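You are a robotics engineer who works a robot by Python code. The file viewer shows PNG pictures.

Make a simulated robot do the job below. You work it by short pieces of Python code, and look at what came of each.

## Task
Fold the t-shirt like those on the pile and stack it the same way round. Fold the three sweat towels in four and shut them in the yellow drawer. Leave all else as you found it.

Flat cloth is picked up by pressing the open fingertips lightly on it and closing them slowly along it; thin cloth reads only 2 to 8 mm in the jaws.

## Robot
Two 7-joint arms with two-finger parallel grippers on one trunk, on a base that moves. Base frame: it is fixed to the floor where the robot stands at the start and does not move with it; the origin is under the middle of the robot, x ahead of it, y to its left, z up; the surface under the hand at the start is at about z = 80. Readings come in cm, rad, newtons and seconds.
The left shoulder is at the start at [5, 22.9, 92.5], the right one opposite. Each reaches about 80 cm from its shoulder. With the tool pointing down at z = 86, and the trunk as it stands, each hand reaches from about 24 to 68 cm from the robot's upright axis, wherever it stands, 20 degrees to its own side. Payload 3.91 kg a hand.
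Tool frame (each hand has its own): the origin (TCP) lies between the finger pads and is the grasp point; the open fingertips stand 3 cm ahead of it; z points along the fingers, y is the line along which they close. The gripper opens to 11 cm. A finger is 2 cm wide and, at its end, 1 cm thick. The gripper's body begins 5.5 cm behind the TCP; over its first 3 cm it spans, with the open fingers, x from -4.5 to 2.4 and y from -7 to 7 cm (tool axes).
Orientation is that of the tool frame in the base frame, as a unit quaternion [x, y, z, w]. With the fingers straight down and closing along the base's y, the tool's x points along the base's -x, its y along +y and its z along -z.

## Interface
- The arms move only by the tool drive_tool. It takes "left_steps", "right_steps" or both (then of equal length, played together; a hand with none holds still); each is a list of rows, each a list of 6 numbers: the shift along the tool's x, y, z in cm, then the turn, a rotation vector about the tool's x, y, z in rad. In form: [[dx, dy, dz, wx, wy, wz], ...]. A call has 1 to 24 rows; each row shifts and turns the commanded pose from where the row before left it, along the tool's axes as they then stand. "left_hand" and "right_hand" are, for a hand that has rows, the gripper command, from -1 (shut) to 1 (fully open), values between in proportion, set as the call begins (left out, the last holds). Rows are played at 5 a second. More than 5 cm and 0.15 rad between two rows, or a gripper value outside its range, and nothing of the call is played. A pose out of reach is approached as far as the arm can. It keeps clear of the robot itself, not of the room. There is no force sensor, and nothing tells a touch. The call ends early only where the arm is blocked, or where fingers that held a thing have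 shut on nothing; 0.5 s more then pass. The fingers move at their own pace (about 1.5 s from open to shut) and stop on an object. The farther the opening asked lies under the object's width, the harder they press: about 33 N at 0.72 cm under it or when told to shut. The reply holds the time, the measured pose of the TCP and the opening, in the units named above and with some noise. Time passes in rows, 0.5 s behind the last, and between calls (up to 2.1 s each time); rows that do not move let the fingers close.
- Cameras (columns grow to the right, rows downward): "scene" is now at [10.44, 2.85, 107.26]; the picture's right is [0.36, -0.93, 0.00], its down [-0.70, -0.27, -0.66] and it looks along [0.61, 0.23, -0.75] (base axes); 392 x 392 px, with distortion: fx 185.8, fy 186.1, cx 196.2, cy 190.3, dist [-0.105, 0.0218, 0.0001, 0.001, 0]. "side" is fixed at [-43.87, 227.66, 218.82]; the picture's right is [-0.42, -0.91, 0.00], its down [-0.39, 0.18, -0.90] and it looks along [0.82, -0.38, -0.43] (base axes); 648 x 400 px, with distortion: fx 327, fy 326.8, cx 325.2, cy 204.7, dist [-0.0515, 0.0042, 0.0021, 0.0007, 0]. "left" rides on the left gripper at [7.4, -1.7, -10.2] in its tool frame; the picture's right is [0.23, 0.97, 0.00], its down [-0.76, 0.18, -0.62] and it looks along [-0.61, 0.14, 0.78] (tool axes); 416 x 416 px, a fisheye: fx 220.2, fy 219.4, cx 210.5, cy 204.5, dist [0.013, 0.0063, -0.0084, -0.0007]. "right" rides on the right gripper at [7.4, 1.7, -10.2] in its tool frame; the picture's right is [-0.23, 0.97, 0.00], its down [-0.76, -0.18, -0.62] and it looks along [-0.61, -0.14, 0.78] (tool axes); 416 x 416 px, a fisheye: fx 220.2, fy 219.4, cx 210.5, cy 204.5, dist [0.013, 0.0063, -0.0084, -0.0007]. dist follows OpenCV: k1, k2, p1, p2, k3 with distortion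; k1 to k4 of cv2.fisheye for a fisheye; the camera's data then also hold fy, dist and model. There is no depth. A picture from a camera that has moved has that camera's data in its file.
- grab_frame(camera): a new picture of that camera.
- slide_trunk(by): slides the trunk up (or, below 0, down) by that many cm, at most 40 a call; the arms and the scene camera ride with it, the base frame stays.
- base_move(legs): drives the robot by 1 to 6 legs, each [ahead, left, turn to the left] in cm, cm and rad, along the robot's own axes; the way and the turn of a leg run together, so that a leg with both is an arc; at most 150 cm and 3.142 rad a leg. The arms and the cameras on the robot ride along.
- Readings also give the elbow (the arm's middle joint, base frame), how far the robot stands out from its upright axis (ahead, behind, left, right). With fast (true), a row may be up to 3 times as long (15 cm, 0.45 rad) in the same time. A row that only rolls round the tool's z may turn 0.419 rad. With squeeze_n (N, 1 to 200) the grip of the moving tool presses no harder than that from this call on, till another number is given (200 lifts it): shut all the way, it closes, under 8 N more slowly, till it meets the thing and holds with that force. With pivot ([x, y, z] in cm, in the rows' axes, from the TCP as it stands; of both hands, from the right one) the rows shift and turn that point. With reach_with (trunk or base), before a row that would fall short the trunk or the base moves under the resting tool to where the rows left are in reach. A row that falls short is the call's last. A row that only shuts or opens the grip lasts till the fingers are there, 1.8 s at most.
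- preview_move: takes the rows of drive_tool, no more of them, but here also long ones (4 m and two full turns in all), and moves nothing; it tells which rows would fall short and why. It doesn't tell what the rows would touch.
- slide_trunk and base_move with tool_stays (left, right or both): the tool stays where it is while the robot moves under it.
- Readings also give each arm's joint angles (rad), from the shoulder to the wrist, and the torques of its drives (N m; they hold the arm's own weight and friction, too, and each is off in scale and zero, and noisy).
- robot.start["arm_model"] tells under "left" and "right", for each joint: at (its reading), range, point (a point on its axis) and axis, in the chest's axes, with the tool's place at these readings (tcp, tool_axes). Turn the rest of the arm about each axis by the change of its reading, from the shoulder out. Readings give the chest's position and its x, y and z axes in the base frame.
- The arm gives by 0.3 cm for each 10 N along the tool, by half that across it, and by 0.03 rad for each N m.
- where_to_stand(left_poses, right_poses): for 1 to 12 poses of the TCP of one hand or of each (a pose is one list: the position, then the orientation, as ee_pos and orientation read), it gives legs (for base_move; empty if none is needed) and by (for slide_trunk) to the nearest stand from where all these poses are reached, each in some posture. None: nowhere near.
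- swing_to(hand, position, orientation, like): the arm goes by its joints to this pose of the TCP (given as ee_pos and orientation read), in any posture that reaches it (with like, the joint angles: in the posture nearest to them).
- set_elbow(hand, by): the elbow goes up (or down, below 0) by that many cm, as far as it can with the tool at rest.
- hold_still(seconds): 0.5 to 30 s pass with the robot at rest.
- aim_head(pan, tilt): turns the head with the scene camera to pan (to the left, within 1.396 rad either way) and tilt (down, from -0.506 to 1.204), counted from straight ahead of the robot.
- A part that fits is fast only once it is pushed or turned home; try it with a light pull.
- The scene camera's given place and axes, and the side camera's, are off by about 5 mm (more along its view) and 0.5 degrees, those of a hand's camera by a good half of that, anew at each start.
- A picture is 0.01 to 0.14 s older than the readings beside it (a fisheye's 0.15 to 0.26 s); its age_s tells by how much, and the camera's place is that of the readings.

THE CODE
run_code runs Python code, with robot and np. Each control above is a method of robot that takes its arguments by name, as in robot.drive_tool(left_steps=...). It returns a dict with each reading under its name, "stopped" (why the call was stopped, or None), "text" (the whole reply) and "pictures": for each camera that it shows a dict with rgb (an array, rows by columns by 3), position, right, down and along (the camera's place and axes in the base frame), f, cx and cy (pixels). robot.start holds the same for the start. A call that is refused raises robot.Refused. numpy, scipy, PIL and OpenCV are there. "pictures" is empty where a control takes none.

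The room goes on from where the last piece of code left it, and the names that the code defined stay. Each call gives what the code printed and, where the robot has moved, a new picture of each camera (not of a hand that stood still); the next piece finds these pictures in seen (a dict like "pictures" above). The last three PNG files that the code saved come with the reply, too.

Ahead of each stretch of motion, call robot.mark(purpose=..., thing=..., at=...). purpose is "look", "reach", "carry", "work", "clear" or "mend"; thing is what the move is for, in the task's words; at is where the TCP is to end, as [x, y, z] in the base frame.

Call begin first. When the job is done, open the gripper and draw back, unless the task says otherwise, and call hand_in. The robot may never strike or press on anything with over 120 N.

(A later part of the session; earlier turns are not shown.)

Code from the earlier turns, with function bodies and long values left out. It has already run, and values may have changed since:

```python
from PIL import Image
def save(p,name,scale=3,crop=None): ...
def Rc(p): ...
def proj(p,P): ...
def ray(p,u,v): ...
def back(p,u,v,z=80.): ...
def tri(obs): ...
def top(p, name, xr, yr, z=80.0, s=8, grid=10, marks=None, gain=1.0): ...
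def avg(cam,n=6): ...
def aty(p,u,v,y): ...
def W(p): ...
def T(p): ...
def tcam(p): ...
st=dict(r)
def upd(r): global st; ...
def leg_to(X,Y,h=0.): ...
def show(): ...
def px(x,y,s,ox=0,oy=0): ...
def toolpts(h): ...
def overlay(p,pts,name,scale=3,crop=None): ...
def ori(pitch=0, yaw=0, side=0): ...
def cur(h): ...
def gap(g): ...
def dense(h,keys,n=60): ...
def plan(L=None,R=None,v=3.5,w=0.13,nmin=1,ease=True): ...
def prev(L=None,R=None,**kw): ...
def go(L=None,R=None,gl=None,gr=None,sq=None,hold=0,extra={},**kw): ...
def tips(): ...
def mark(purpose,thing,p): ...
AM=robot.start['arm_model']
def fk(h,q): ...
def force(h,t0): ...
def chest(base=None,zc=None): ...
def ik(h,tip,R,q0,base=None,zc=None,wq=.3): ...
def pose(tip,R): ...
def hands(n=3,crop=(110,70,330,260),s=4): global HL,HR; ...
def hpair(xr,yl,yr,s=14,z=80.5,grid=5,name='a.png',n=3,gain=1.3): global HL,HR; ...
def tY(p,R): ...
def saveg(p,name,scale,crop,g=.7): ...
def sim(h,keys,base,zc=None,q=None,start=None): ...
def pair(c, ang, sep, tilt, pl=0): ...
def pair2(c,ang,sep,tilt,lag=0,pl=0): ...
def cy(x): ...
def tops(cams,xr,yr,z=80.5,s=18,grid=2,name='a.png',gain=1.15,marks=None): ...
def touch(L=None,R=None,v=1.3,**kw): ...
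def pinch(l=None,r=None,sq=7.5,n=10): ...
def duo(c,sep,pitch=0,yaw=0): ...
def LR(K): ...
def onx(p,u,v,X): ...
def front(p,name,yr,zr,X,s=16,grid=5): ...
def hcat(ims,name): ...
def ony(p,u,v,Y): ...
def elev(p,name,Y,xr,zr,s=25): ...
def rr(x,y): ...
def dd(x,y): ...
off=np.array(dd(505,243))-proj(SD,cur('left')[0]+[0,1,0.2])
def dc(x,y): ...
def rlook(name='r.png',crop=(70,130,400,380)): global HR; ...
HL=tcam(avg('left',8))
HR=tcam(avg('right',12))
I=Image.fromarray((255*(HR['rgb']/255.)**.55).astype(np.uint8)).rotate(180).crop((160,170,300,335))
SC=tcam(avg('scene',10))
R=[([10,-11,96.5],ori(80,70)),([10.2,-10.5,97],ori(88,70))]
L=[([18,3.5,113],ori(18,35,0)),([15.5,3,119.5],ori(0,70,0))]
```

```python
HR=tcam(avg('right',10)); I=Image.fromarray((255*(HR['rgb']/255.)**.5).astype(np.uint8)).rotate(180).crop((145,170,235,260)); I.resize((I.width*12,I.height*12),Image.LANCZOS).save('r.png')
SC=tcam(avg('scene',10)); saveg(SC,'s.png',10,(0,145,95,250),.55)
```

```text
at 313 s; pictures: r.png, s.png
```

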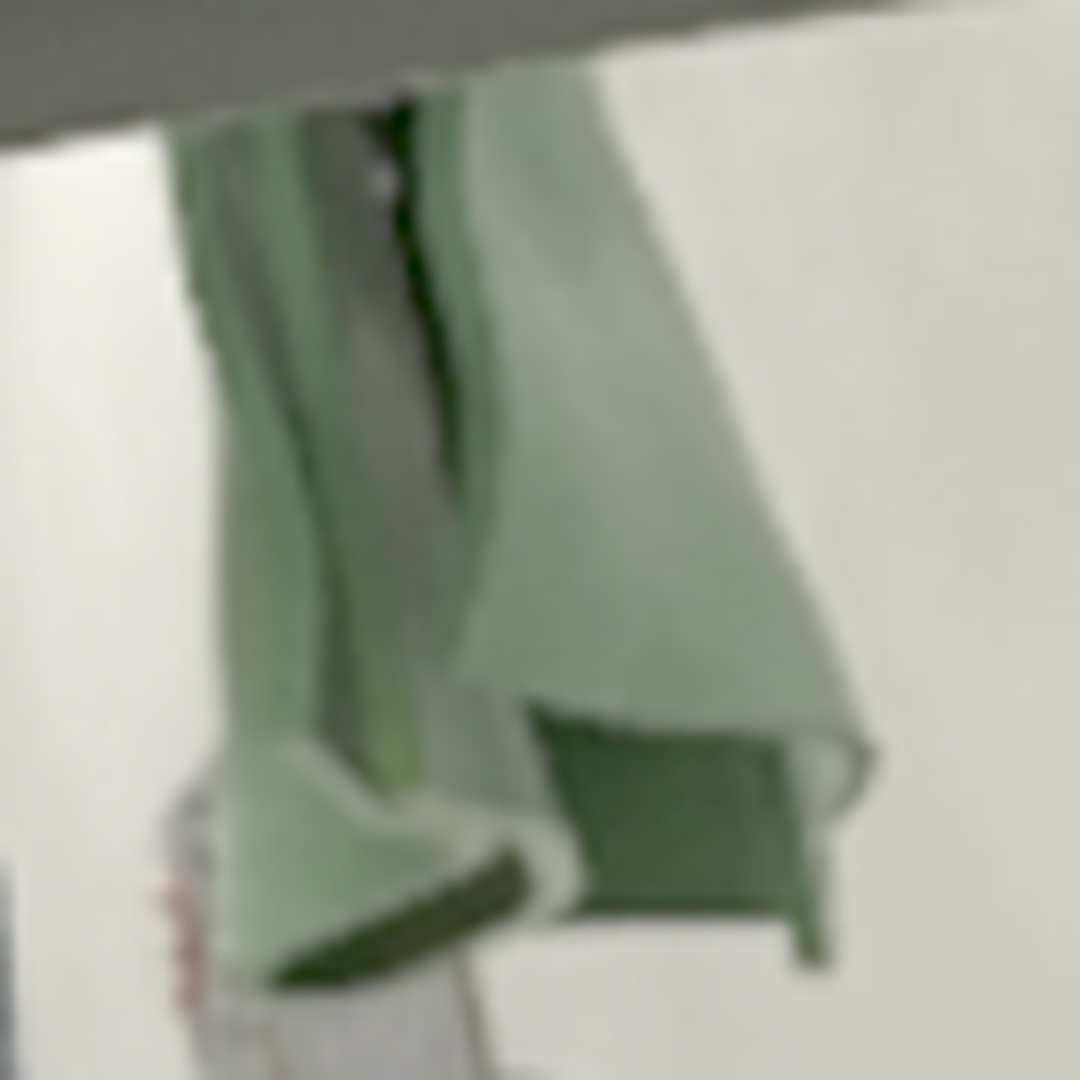

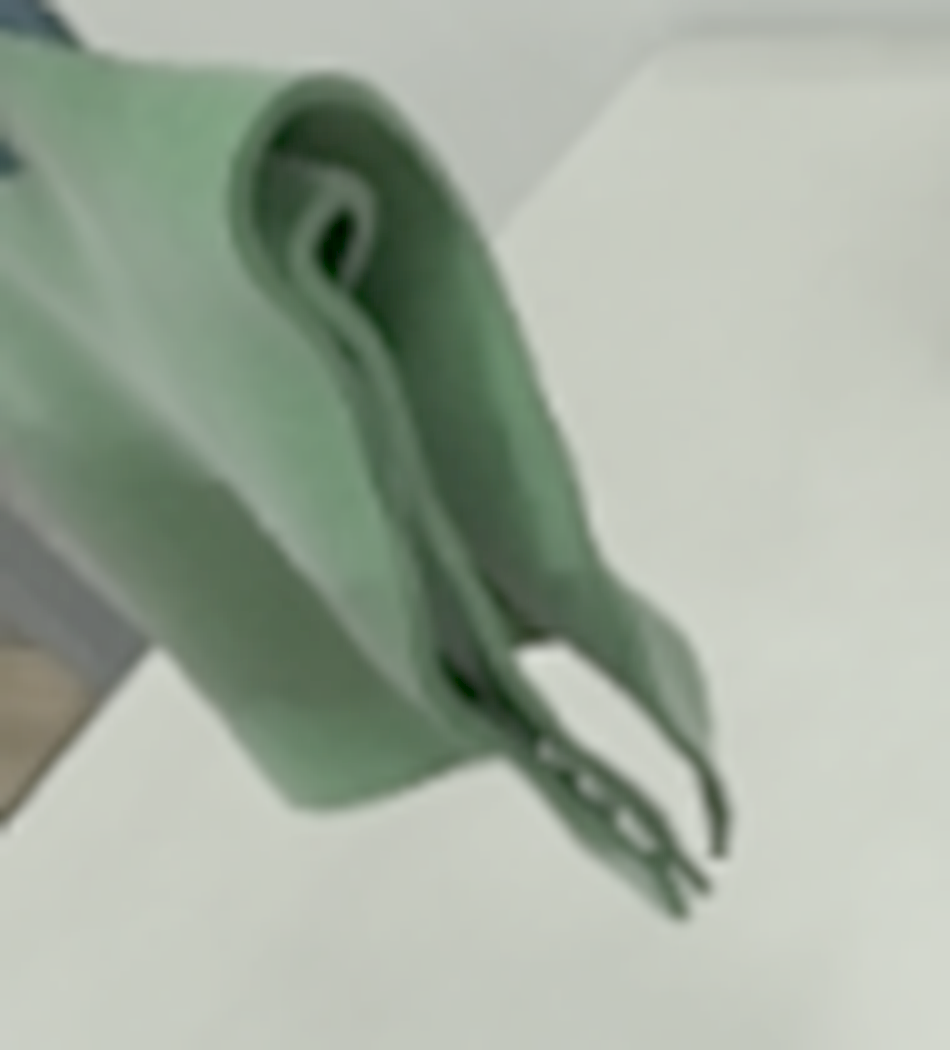

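```python
def r2(x,y): return (416-(145+x/12)-.5,416-(170+y/12)-.5)
ef=np.array([np.cos(np.radians(70)),np.sin(np.radians(70)),0]); er=np.array([ef[1],-ef[0],0]); c0=cur('left')[0]
def loc(P): P=np.asarray(P)-c0; return np.round([P@ef,P@er,P[2]+c0[2]],1)
def onpl(p,u,v,d):
    w=ray(p,u,v); o=p['position']; t=((c0+d*ef-o)@ef)/(w@ef); return o+t*w
for d in (-1,0.7,2.5): print('tongue',d,loc(onpl(HR,*r2(815,968),d)))
def s2(x,y): return (x/10-.5,145+y/10-.5)
for nm,a,b in [('Rout',(448,675),(722,857)),('Lin',(390,795),(708,892)),('Lout',(290,735),(685,920))]:
    X,e=tri([(HR,*r2(*a)),(SC,*s2(*b))]); print(nm,loc(X),e)
print('right tip',loc(cur('right')[0]),'cam',loc(HR['position']))
print('outer bulge',loc(onpl(HR,*r2(875,760),0)))
SD=tcam(avg('side',20)); u=proj(SD,c0-[0,0,12]); o=np.array([int(u[0]-25),int(u[1]-25)]); saveg(SD,'d.png',18,(o[0],o[1],o[0]+50,o[1]+50),.6)
print((proj(SD,onpl(HR,*r2(815,968),.7))+off+.5-o)*18)
```

```text
tongue -1 [-1.   2.3 98. ]
tongue 0.7 [ 0.7  2.5 98.3]
tongue 2.5 [ 2.5  2.8 98.6]
Rout [ -7.2  -1.  100.3] [array([-2.4,  1. ]), array([-0.8,  1. ])]
Lin [-6.8 -1.7 99.5] [array([-2.7,  1.2]), array([-0.8,  1.2])]
Lout [ -7.4  -2.6 100. ] [array([-2. ,  0.8]), array([-0.6,  0.9])]
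right tip [-15.2  -0.4  96.1] cam [-30.1  -2.   93.3]
outer bulge [ -0.    3.7 100.5]
[363.24757883 628.23819548]
at 313 s; pictures: d.png
```

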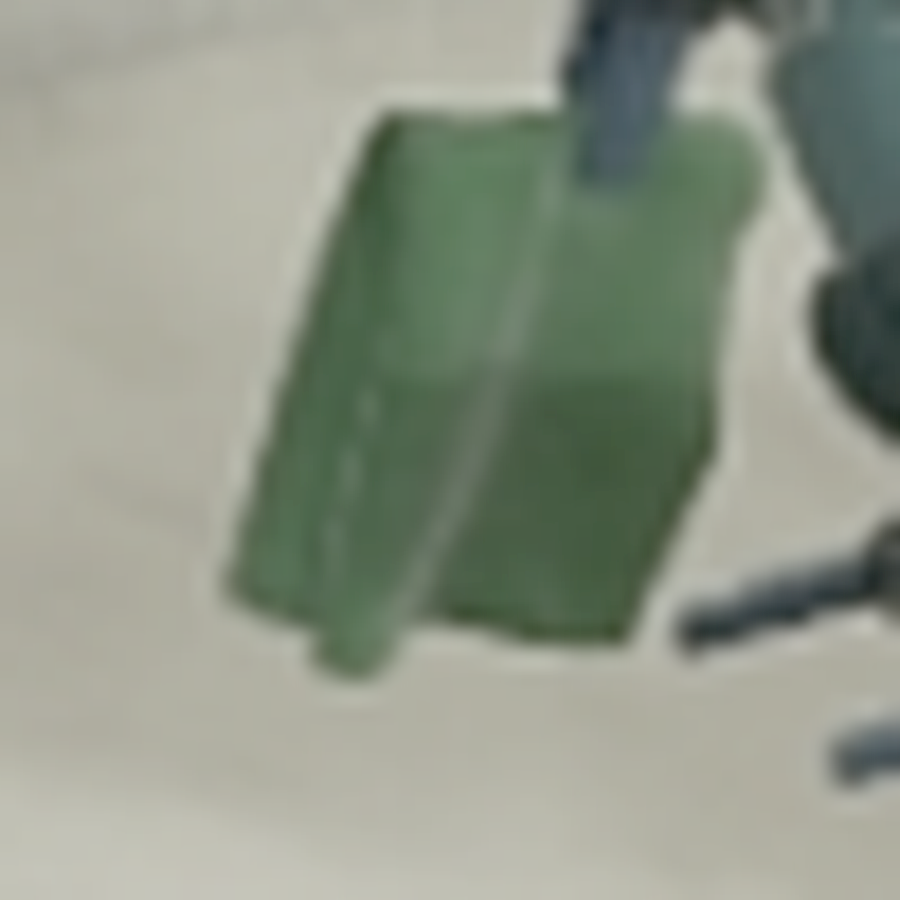

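```python
Rt=ori(92,94)
R=[([15.5,-8.5,97.3],ori(84,84)),([18.8,-1.5,98.5],Rt)]
r=prev(None,R+[([18.4,4.5,98.8],Rt)])
sim('right',[(np.array(a,float),b) for a,b in R+[([18.4,4.5,98.8],Rt)]],(-21.6,-33.3,0))
if 'every row' in r['text']:
    mark('mend','green sweat towel',[19,-4.5,98.4])
    go(None,R,gr=3.2,v=2.5); tips(); rlook(crop=(110,150,310,330))
```

```text
8 rows; every row is in reach
  right [16. -8. 97.] [ 0.95  0.17 -1.59  1.6  -0.23  0.    1.17] 0.0 0.0 elb [  8. -60. 104.]
  right [19. -2. 98.] [ 0.94 -0.13 -1.5   1.03 -0.19  0.49  1.11] 0.0 0.0 elb [  8. -50. 104.]
  right [18.  4. 99.] [ 0.99 -0.34 -1.57  0.78 -0.02  0.52  1.01] 0.37 0.01 elb [  7. -44. 106.]
left tip [ 15.52   3.08 119.47] z [-0.   -0.01 -1.  ] y [-0.94  0.34 -0.  ] gap 0.85 tq [8.16, -3.95, 5.04, -1.58, 0.04, 0.02, 0.13]
right tip [18.76 -1.56 98.45] z [-0.07  1.    0.04] y [-1.   -0.07  0.  ] gap 3.22 tq [11.42, -5.39, 4.81, 3.17, 0.37, 0.48, -0.05]
at 315 s; pictures: scene, right, side, r.png
```

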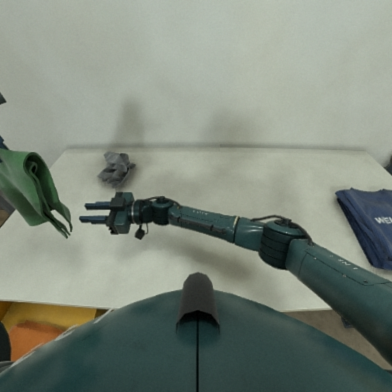

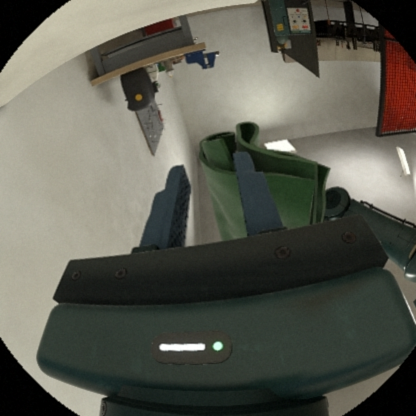

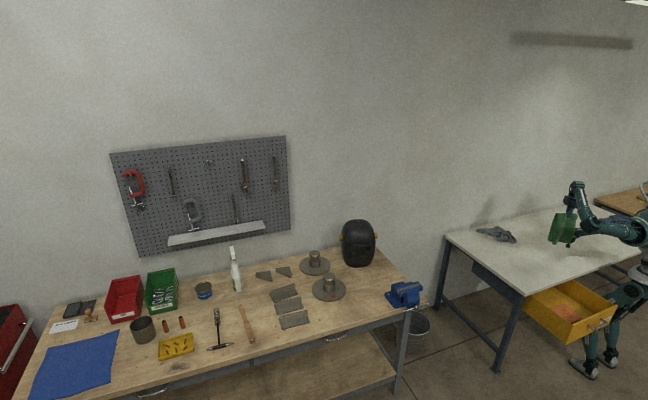

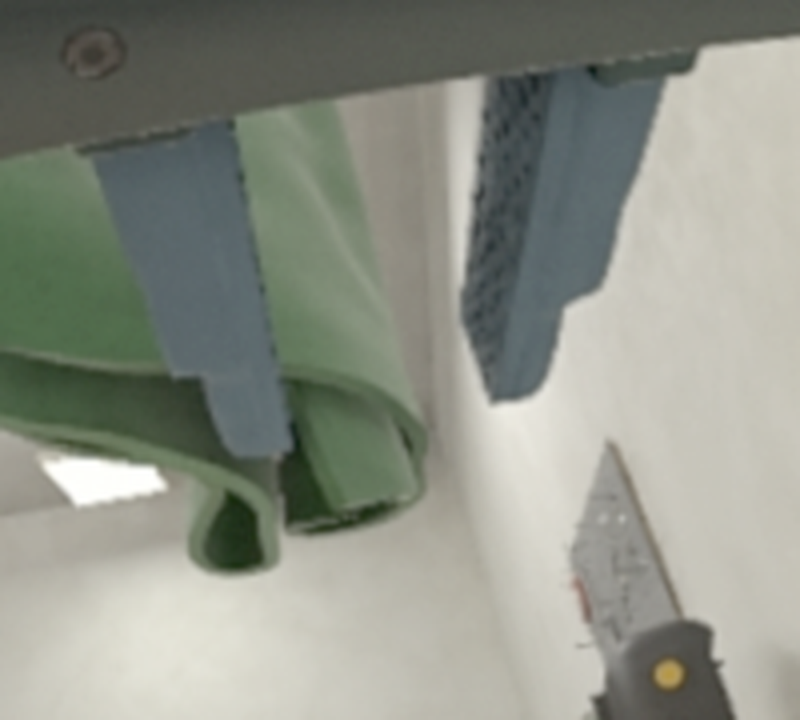

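```python
HRa=HRprev if 'HRprev' in globals() else None
HR=tcam(avg('right',12)); I=Image.fromarray((255*(HR['rgb']/255.)**.5).astype(np.uint8)).rotate(180).crop((145,215,235,305)); I.resize((I.width*12,I.height*12),Image.LANCZOS).save('r.png')
def r3(x,y): return (416-(145+x/12)-.5,416-(215+y/12)-.5)
print(HR['position'])
```

```text
[ 18.11683868 -14.61865781  90.67      ]
at 315 s; pictures: r.png
```

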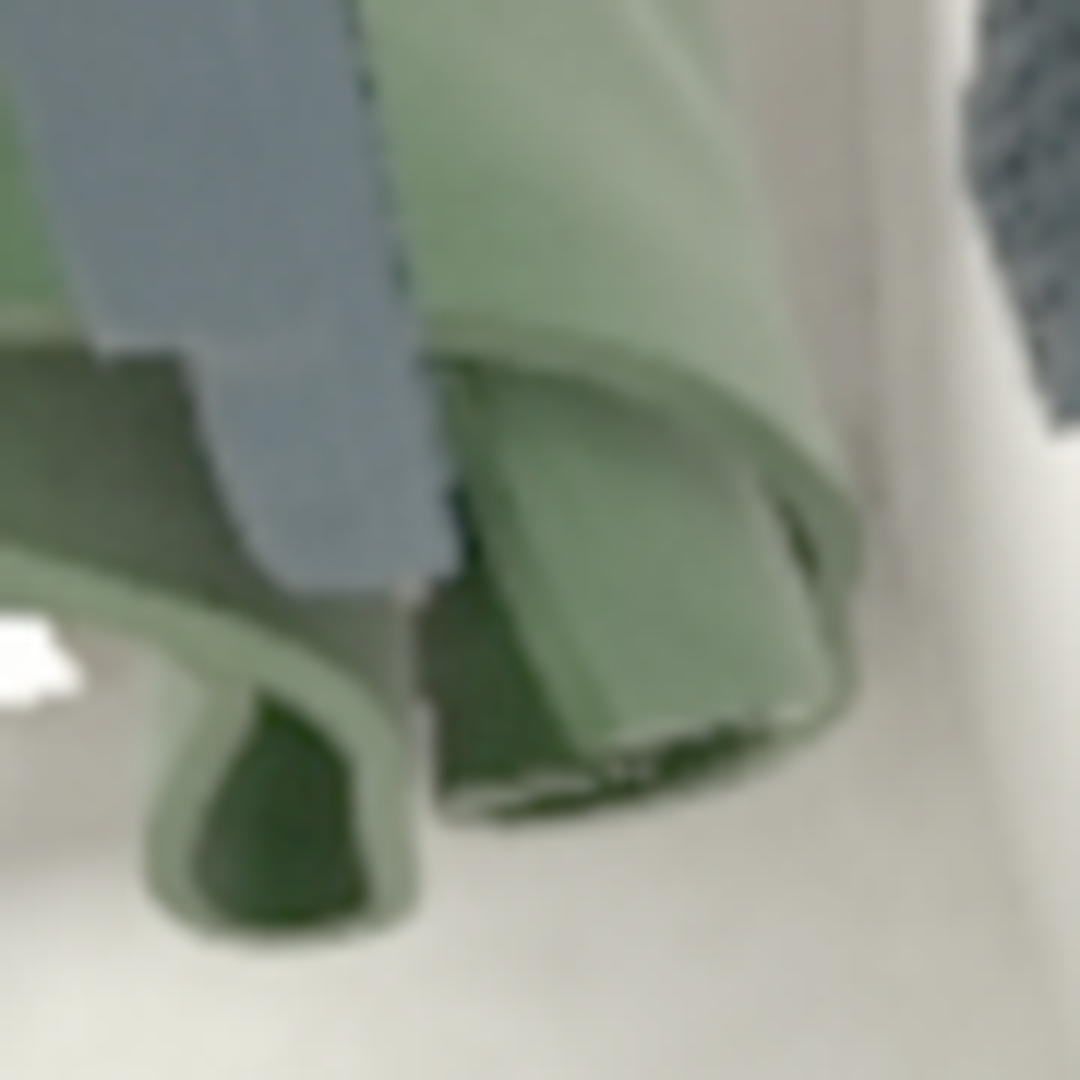

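```python
for d in (-1,0,0.7,1.5,2.5,4):
    P=onpl(HR,*r3(590,757),d); print('tongue',loc(P),P.round(1))
for d in (3,4.5,6):
    P=onpl(HR,*r3(830,690),d); print('bend',loc(P),P.round(1))
for d in (-2,-1,0,1):
    P=onpl(HR,*r3(590,370),d); print('outer',loc(P),P.round(1))
for d in (-1,0,1,2):
    P=onpl(HR,*r3(400,750),d); print('Lhalf',loc(P),P.round(1))
```

```text
tongue [-1.   2.6 97.5] [17.6  1.3 97.5]
tongue [-0.   2.2 98. ] [17.6  2.4 98. ]
tongue [ 0.7  1.9 98.3] [17.6  3.2 98.3]
tongue [ 1.5  1.6 98.7] [17.5  4.  98.7]
tongue [ 2.5  1.2 99.1] [17.5  5.1 99.1]
tongue [ 4.   0.6 99.8] [17.4  6.7 99.8]
bend [ 3.   3.1 99.1] [19.5  4.9 99.1]
bend [ 4.5  2.7 99.8] [19.6  6.5 99.8]
bend [  6.    2.2 100.5] [ 19.7   8.  100.5]
outer [-2.   3.6 99.6] [18.2  0.  99.6]
outer [ -1.    3.2 100.3] [ 18.2   1.1 100.3]
outer [ -0.    2.8 100.9] [ 18.2   2.2 100.9]
outer [  1.    2.5 101.6] [ 18.2   3.2 101.6]
Lhalf [-1.   1.2 98.1] [16.4  1.8 98.1]
Lhalf [ 0.   0.7 98.6] [16.2  2.9 98.6]
Lhalf [ 1.   0.2 99.1] [16.1  4.  99.1]
Lhalf [ 2.  -0.2 99.6] [16.   5.1 99.6]
at 315 s; pictures: none, as the robot has not moved
```

```python
mark('mend','green sweat towel',[18.5,1.7,98.7])
r=go(None,[([18.35,4.7,98.8],Rt)],v=2); print(r['stopped'], r['text'][:200]); tips()
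rlook(crop=(130,170,290,310))
```

```text
None time: 316.9
left_ee_pos: [58.42, 2.02, 122.47]
left_orientation: [-0.545, 0.839, -0.002, -0.003]
left_finger_gap: 0.85
left_joint angles: [2.114, 1.255, -1.569, 1.852, 1.906, -2.012, 1.897]
left_joint
left tip [ 15.53   3.09 119.47] z [-0.   -0.01 -1.  ] y [-0.94  0.34 -0.  ] gap 0.85 tq [8.23, -3.98, 4.96, -1.54, 0.05, 0.03, 0.14]
right tip [18.29  4.77 98.82] z [-0.07  1.    0.04] y [-1.   -0.07  0.  ] gap 3.22 tq [12.48, -5.38, 4.05, 3.42, 0.45, 0.41, 0.02]
at 318 s; pictures: scene, right, side, r.png
```

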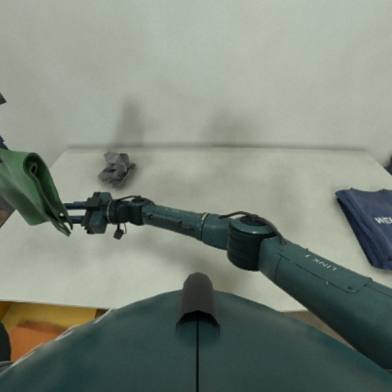

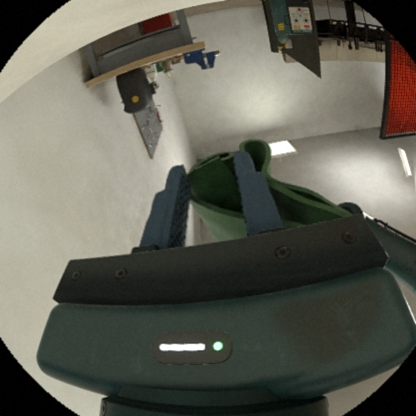

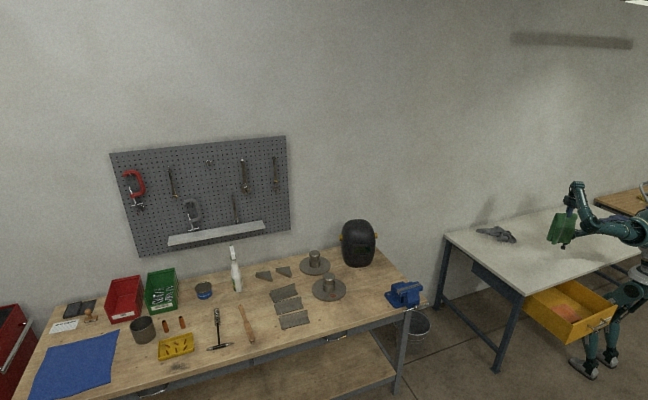

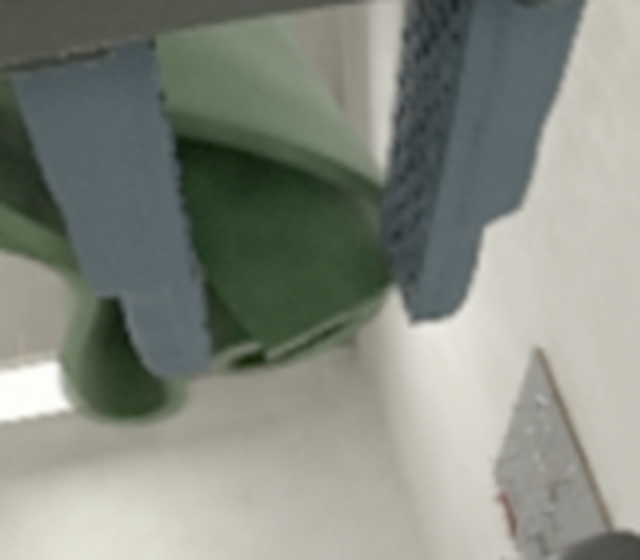

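```python
SC=tcam(avg('scene',10)); saveg(SC,'s.png',10,(15,165,125,250),.55)
HR=tcam(avg('right',12)); I=Image.fromarray((255*(HR['rgb']/255.)**.5).astype(np.uint8)).rotate(180).crop((40,150,250,290)); I.resize((I.width*7,I.height*7),Image.LANCZOS).save('r.png')
for Y in (2,3,4,5,6): print(ony(HR,416-(130+268/4)-.5,416-(170+358/4)-.5,Y).round(1))
```

```text
[17.7  2.  96.5]
[17.7  3.  97. ]
[17.7  4.  97.6]
[17.7  5.  98.1]
[17.7  6.  98.6]
at 318 s; pictures: s.png, r.png
```

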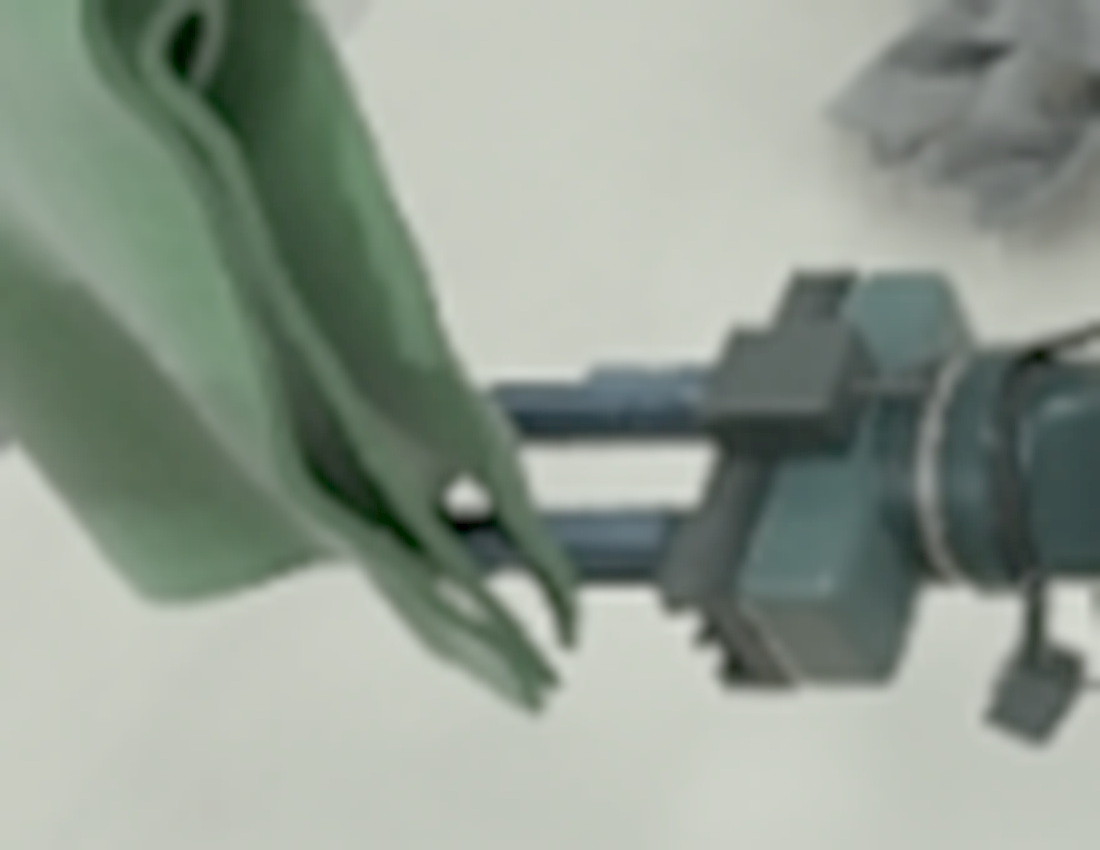

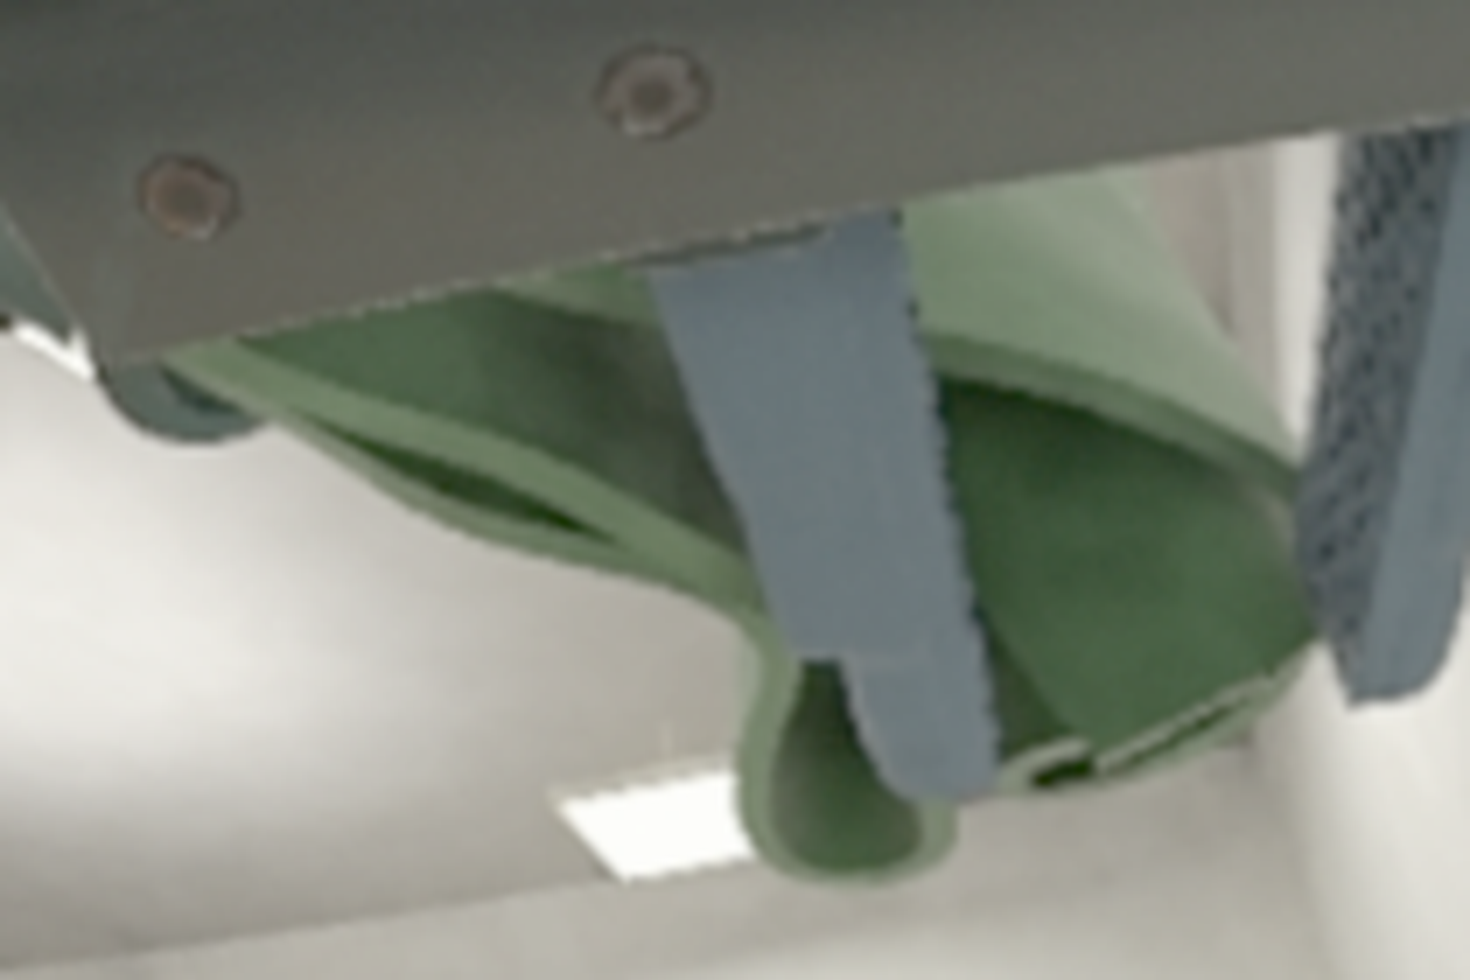

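```python
go(None,[([18.35,4.9,96.9],Rt)],v=1.2,hold=4); tips()
HR=tcam(avg('right',3)); HR=tcam(avg('right',8)); I=Image.fromarray((255*(HR['rgb']/255.)**.5).astype(np.uint8)).rotate(180).crop((100,150,250,290)); I.resize((I.width*7,I.height*7),Image.LANCZOS).save('r.png')
```

```text
left tip [ 15.52   3.1  119.46] z [-0.   -0.01 -1.  ] y [-0.94  0.34  0.  ] gap 0.85 tq [8.23, -4.16, 4.89, -1.53, 0.01, -0.02, 0.13]
right tip [18.33  4.75 98.83] z [-0.07  1.    0.04] y [-1.   -0.07  0.  ] gap 3.22 tq [11.55, -6.03, 4.03, 3.19, 0.42, 0.48, -0.02]
at 318 s; pictures: scene, side, r.png
```

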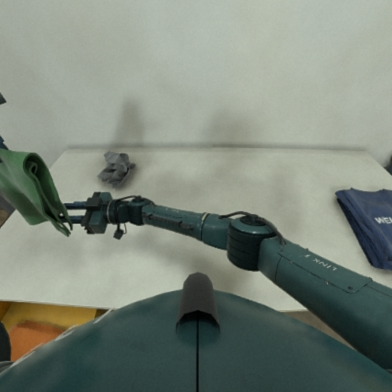

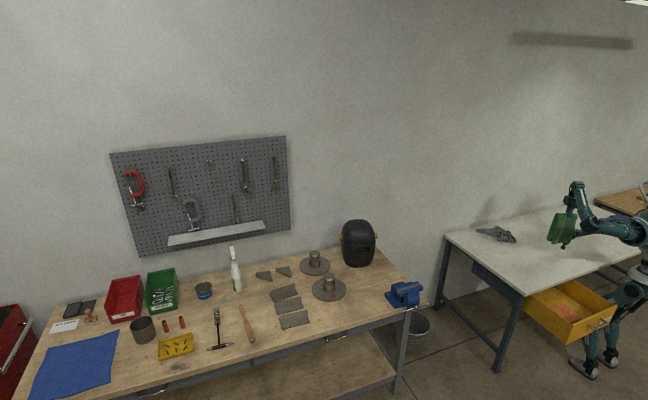

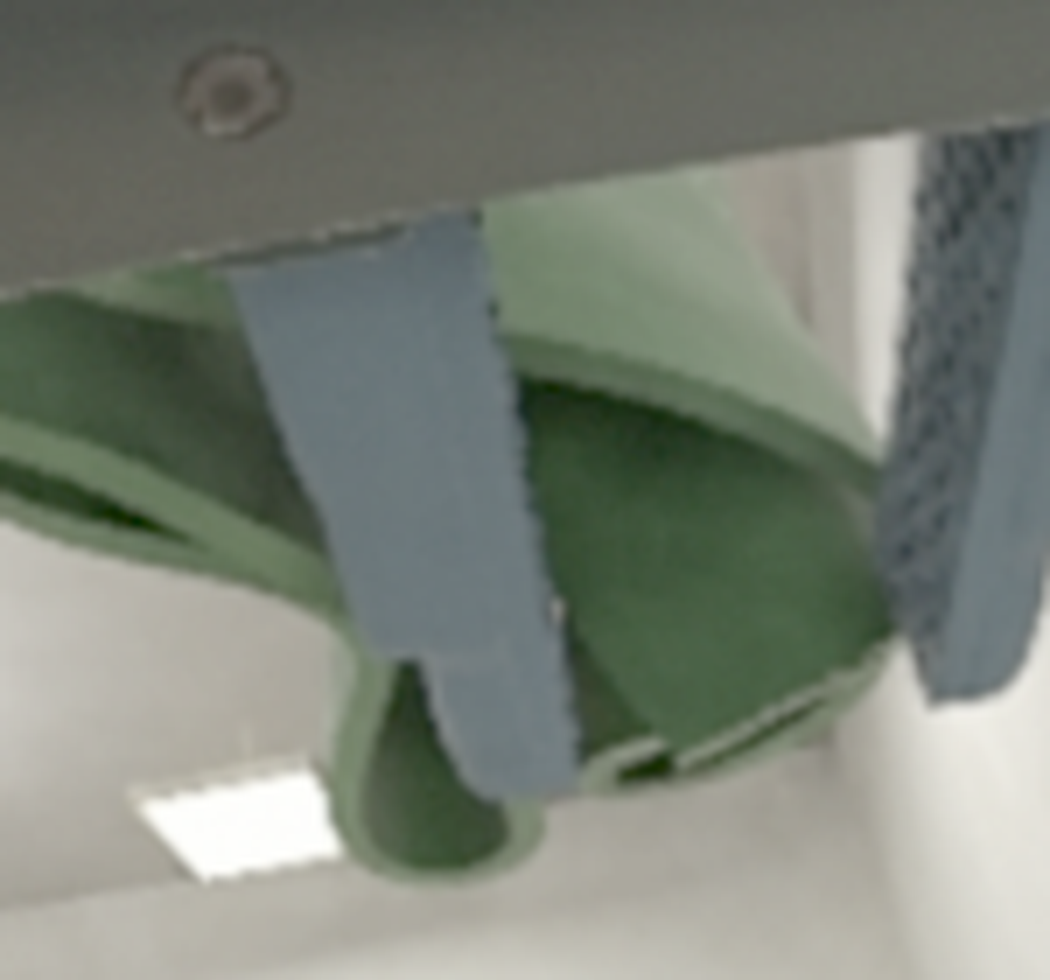

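```python
print(st['text'][-600:] if 'text' in st else '')
Rl=ori(0,70)
L=[([15.55,2.5,119.45],Rl),([15.6,-1.5,119.0],Rl)]
R=[([18.4,2.8,97.2],Rt),([18.35,0.3,96.3],Rt)]
r=prev(L,R,v=1.5)
```

```text
.724, -0.073, 0.553, 1.03]
right_joint torques: [11.55, -6.03, 4.03, 3.19, 0.42, 0.48, -0.02]
right_elbow: [46.4, -43.31, 106.3]
right hand out of reach, approached as far as the arm can: row 1 (row 1: the arm would meet the robot's body; short by 1.0 cm and 0.0 rad)
right joints allow a turn about the tool's z of: [2.269, 0.0]
trunk travel left (down, up): [-44.0, 6.3]
robot x, y, heading: [18.83, -31.73, -0.072]
stands out: [47.0, 30.0, 58.0, 30.0]
chest position: [18.92, -31.62, 122.05]
chest axes: [[0.9975, -0.0712, 0.0], [0.0712, 0.9975, 0.0], [0.0, 0.0, 1.0]]
head pan, tilt: [0.0, 0.798]
6 rows; every row is in reach
at 318 s; pictures: scene, side
```

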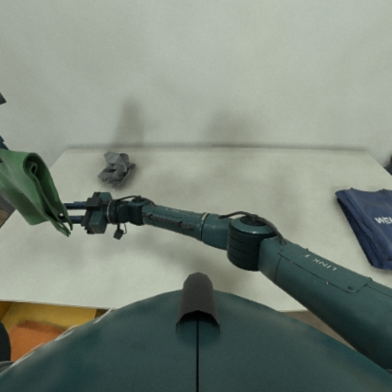

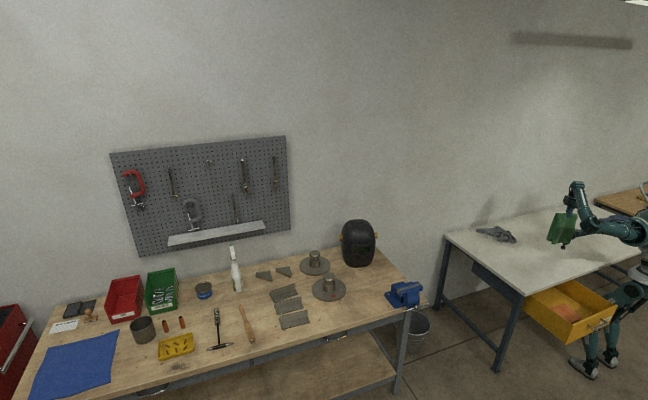

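```python
L=[([15.8,2.0,119.45],Rl),([17.5,-4,119.0],Rl)]
R=[([18.6,2.2,97.2],Rt),([20.25,-2.4,96.2],Rt)]
r=prev(L,R,v=1.8)
if 'every row' in r['text']:
    mark('mend','green sweat towel',[20.4,-5.4,96.1])
    go(L,R,v=1.8,hold=2); tips()
    HR=tcam(avg('right',8)); HR=tcam(avg('right',8)); I=Image.fromarray((255*(HR['rgb']/255.)**.5).astype(np.uint8)).rotate(180).crop((100,150,250,290)); I.resize((I.width*7,I.height*7),Image.LANCZOS).save('r.png')
```

```text
7 rows; every row is in reach
left tip [ 17.5   -4.06 119.04] z [ 0.01  0.   -1.  ] y [-0.94  0.34 -0.  ] gap 0.85 tq [9.85, -2.34, 5.09, -1.93, 0.05, 0.03, 0.07]
right tip [20.28 -2.39 96.21] z [-0.07  1.    0.04] y [-1.   -0.07  0.  ] gap 3.22 tq [11.51, -4.53, 4.16, 2.72, 0.53, 0.52, -0.07]
at 322 s; pictures: scene, right, left, side, r.png
```

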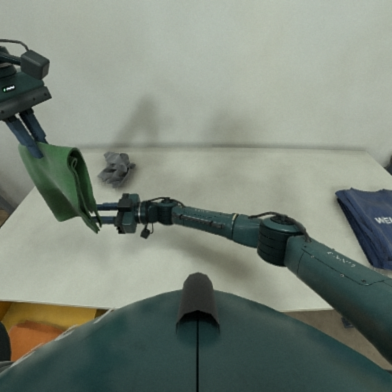

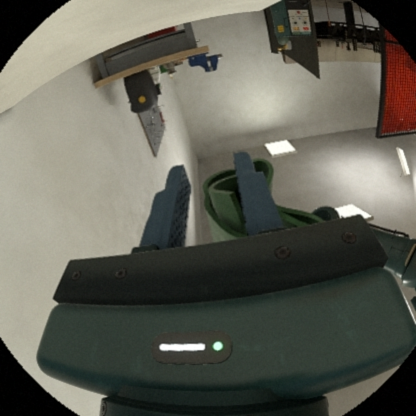

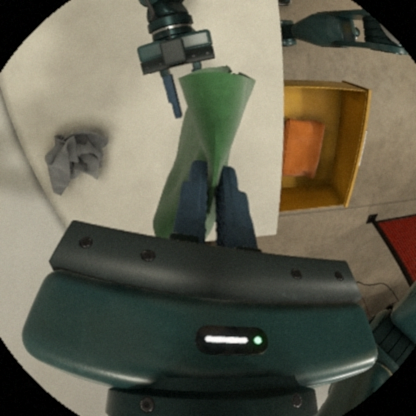

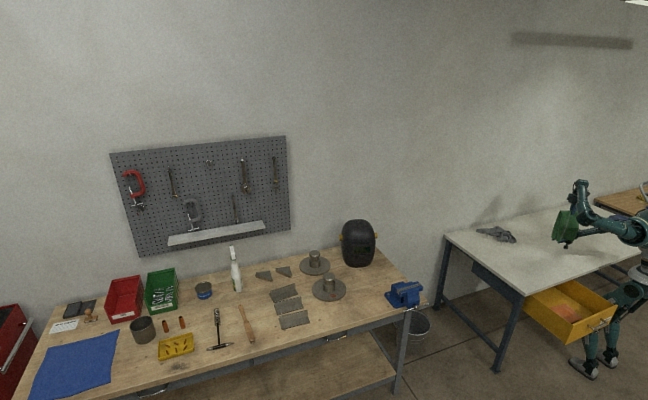

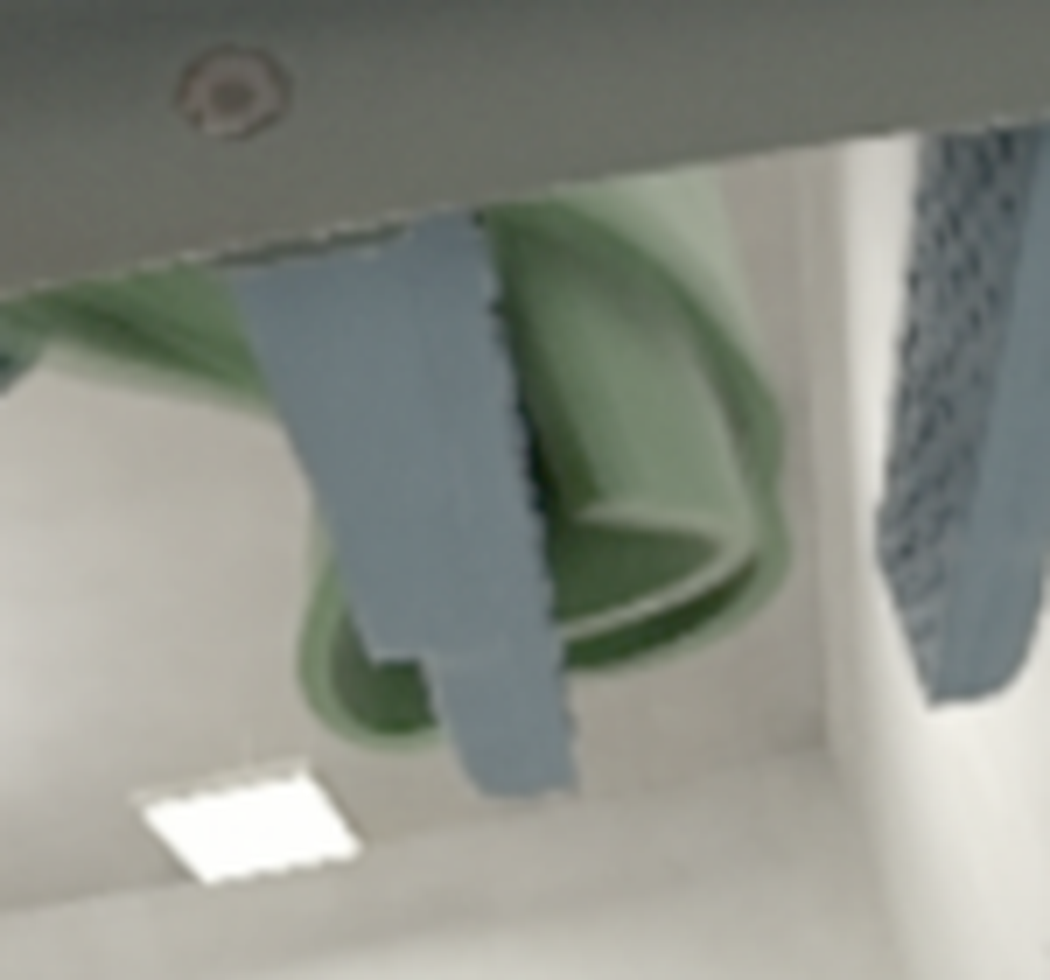

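```python
HR=tcam(avg('right',10)); I=Image.fromarray((255*(HR['rgb']/255.)**.5).astype(np.uint8)).rotate(180).crop((100,150,250,290)); I.resize((I.width*7,I.height*7),Image.LANCZOS).save('r.png')
def r4(x,y): return (416-(100+x/7)-.5,416-(150+y/7)-.5)
print(back(HR,*r4(578,515),97.9), back(HR,*r4(745,545),99.0),back(HR,*r4(520,200),99.9))
```

```text
[19.22567982 -3.24504764 97.9       ] [21.01128836 -0.52190416 99.        ] [19.36005464 -5.72924386 99.9       ]
at 322 s; pictures: r.png
```

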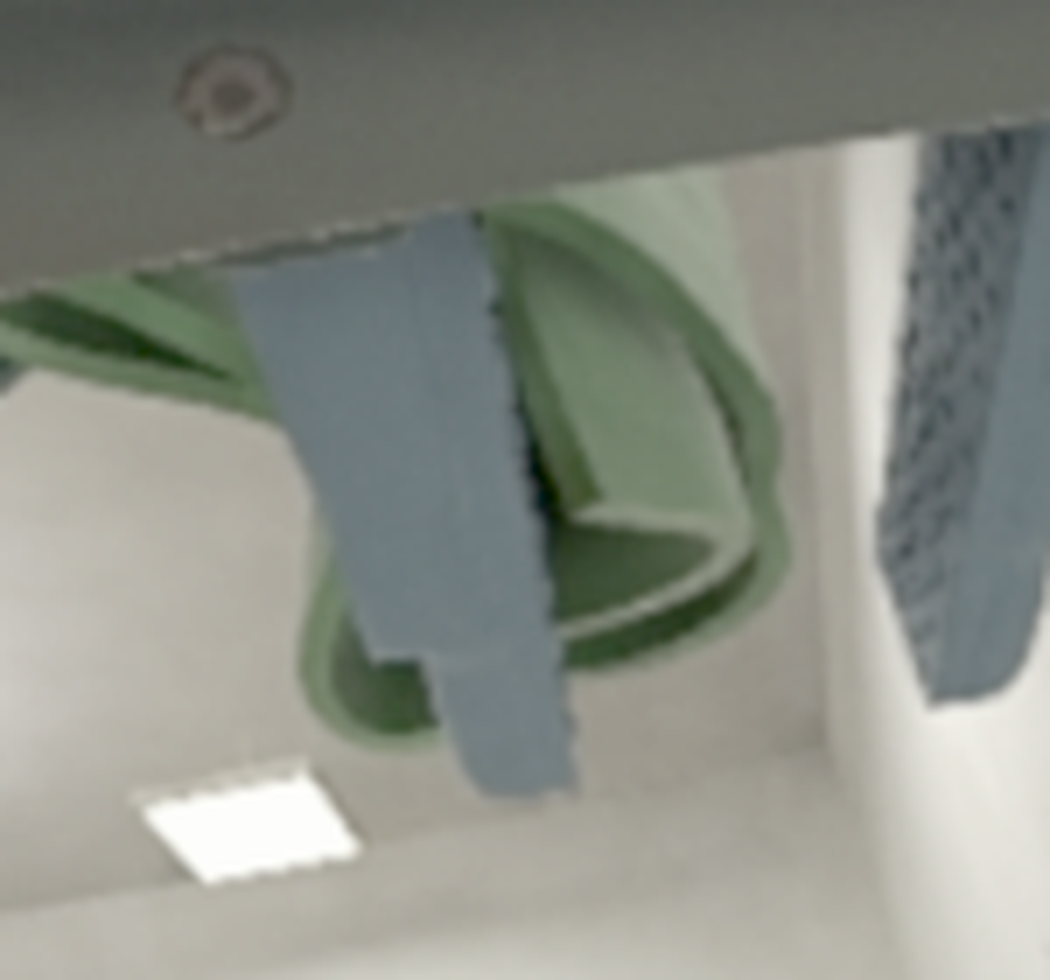

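```python
mark('mend','green sweat towel',[20.2,-4.8,98.3])
go(None,[([20.05,-1.8,96.6],Rt),([20.0,-1.8,98.35],Rt)],v=1.0)
upd(robot.drive_tool(right_steps=[[0]*6]*7,right_hand=-1,squeeze_n=12)); tips()
HR=tcam(avg('right',6)); I=Image.fromarray((255*(HR['rgb']/255.)**.5).astype(np.uint8)).rotate(180).crop((100,150,280,310)); I.resize((I.width*6,I.height*6),Image.LANCZOS).save('r.png')
```

```text
left tip [ 17.48  -4.02 119.05] z [ 0.01  0.   -1.  ] y [-0.94  0.34 -0.  ] gap 0.85 tq [9.55, -2.9, 5.02, -1.86, 0.03, 0.0, 0.13]
right tip [19.96 -1.81 98.4 ] z [-0.07  1.    0.04] y [-1.   -0.07  0.  ] gap 0.3 tq [11.93, -4.55, 5.0, 3.3, 0.48, 0.37, -0.02]
at 326 s; pictures: scene, right, side, r.png
```

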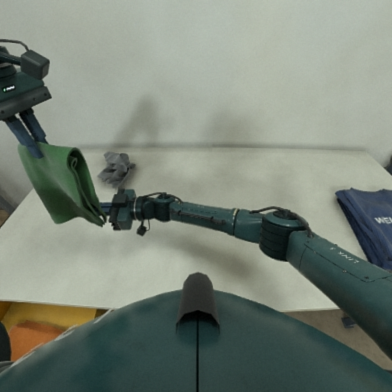

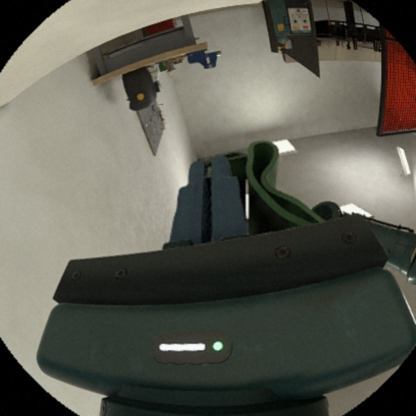

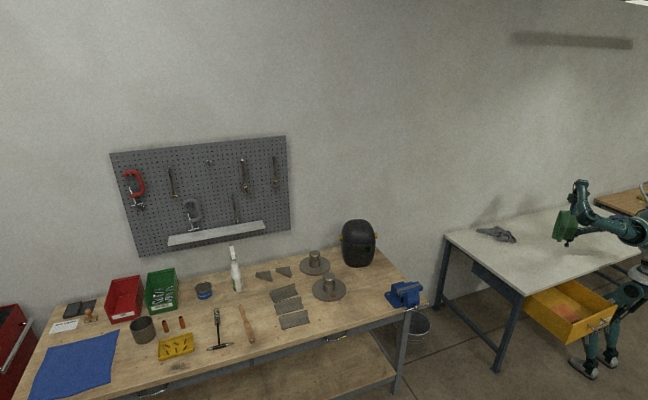

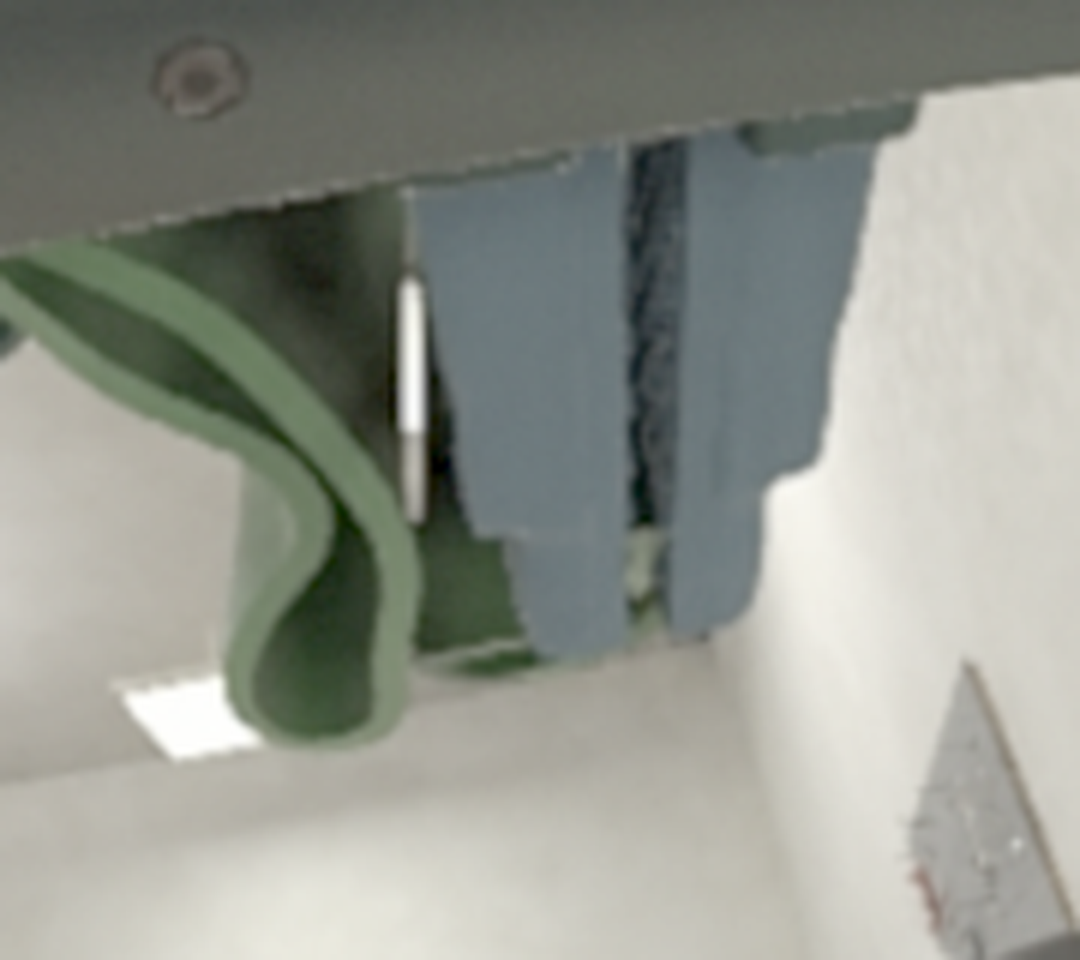

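```python
R=[([18.6,-6,98.8],ori(92,86)),([15.4,-11,100.0],ori(90,74))]
r=prev(None,R,v=1.8)
if 'every row' in r['text']:
    mark('mend','green sweat towel',[14.6,-13.9,100])
    go(None,R,v=1.8,hold=1); tips()
    HR=tcam(avg('right',6)); I=Image.fromarray((255*(HR['rgb']/255.)**.5).astype(np.uint8)).rotate(180).crop((100,150,280,310)); I.resize((I.width*6,I.height*6),Image.LANCZOS).save('r.png')
    SC=tcam(avg('scene',6)); saveg(SC,'s.png',8,(15,125,155,250),.55)
```

```text
8 rows; every row is in reach
left tip [ 17.48  -4.04 119.03] z [ 0.  0. -1.] y [-0.94  0.34 -0.  ] gap 0.85 tq [9.77, -3.03, 5.2, -1.97, -0.05, -0.02, 0.12]
right tip [ 15.46 -10.98 100.03] z [ 0.28  0.96 -0.  ] y [-0.96  0.28 -0.01] gap 0.3 tq [9.6, -3.0, 4.22, 4.39, 0.0, 0.66, -0.01]
at 329 s; pictures: scene, right, side, r.png, s.png
```

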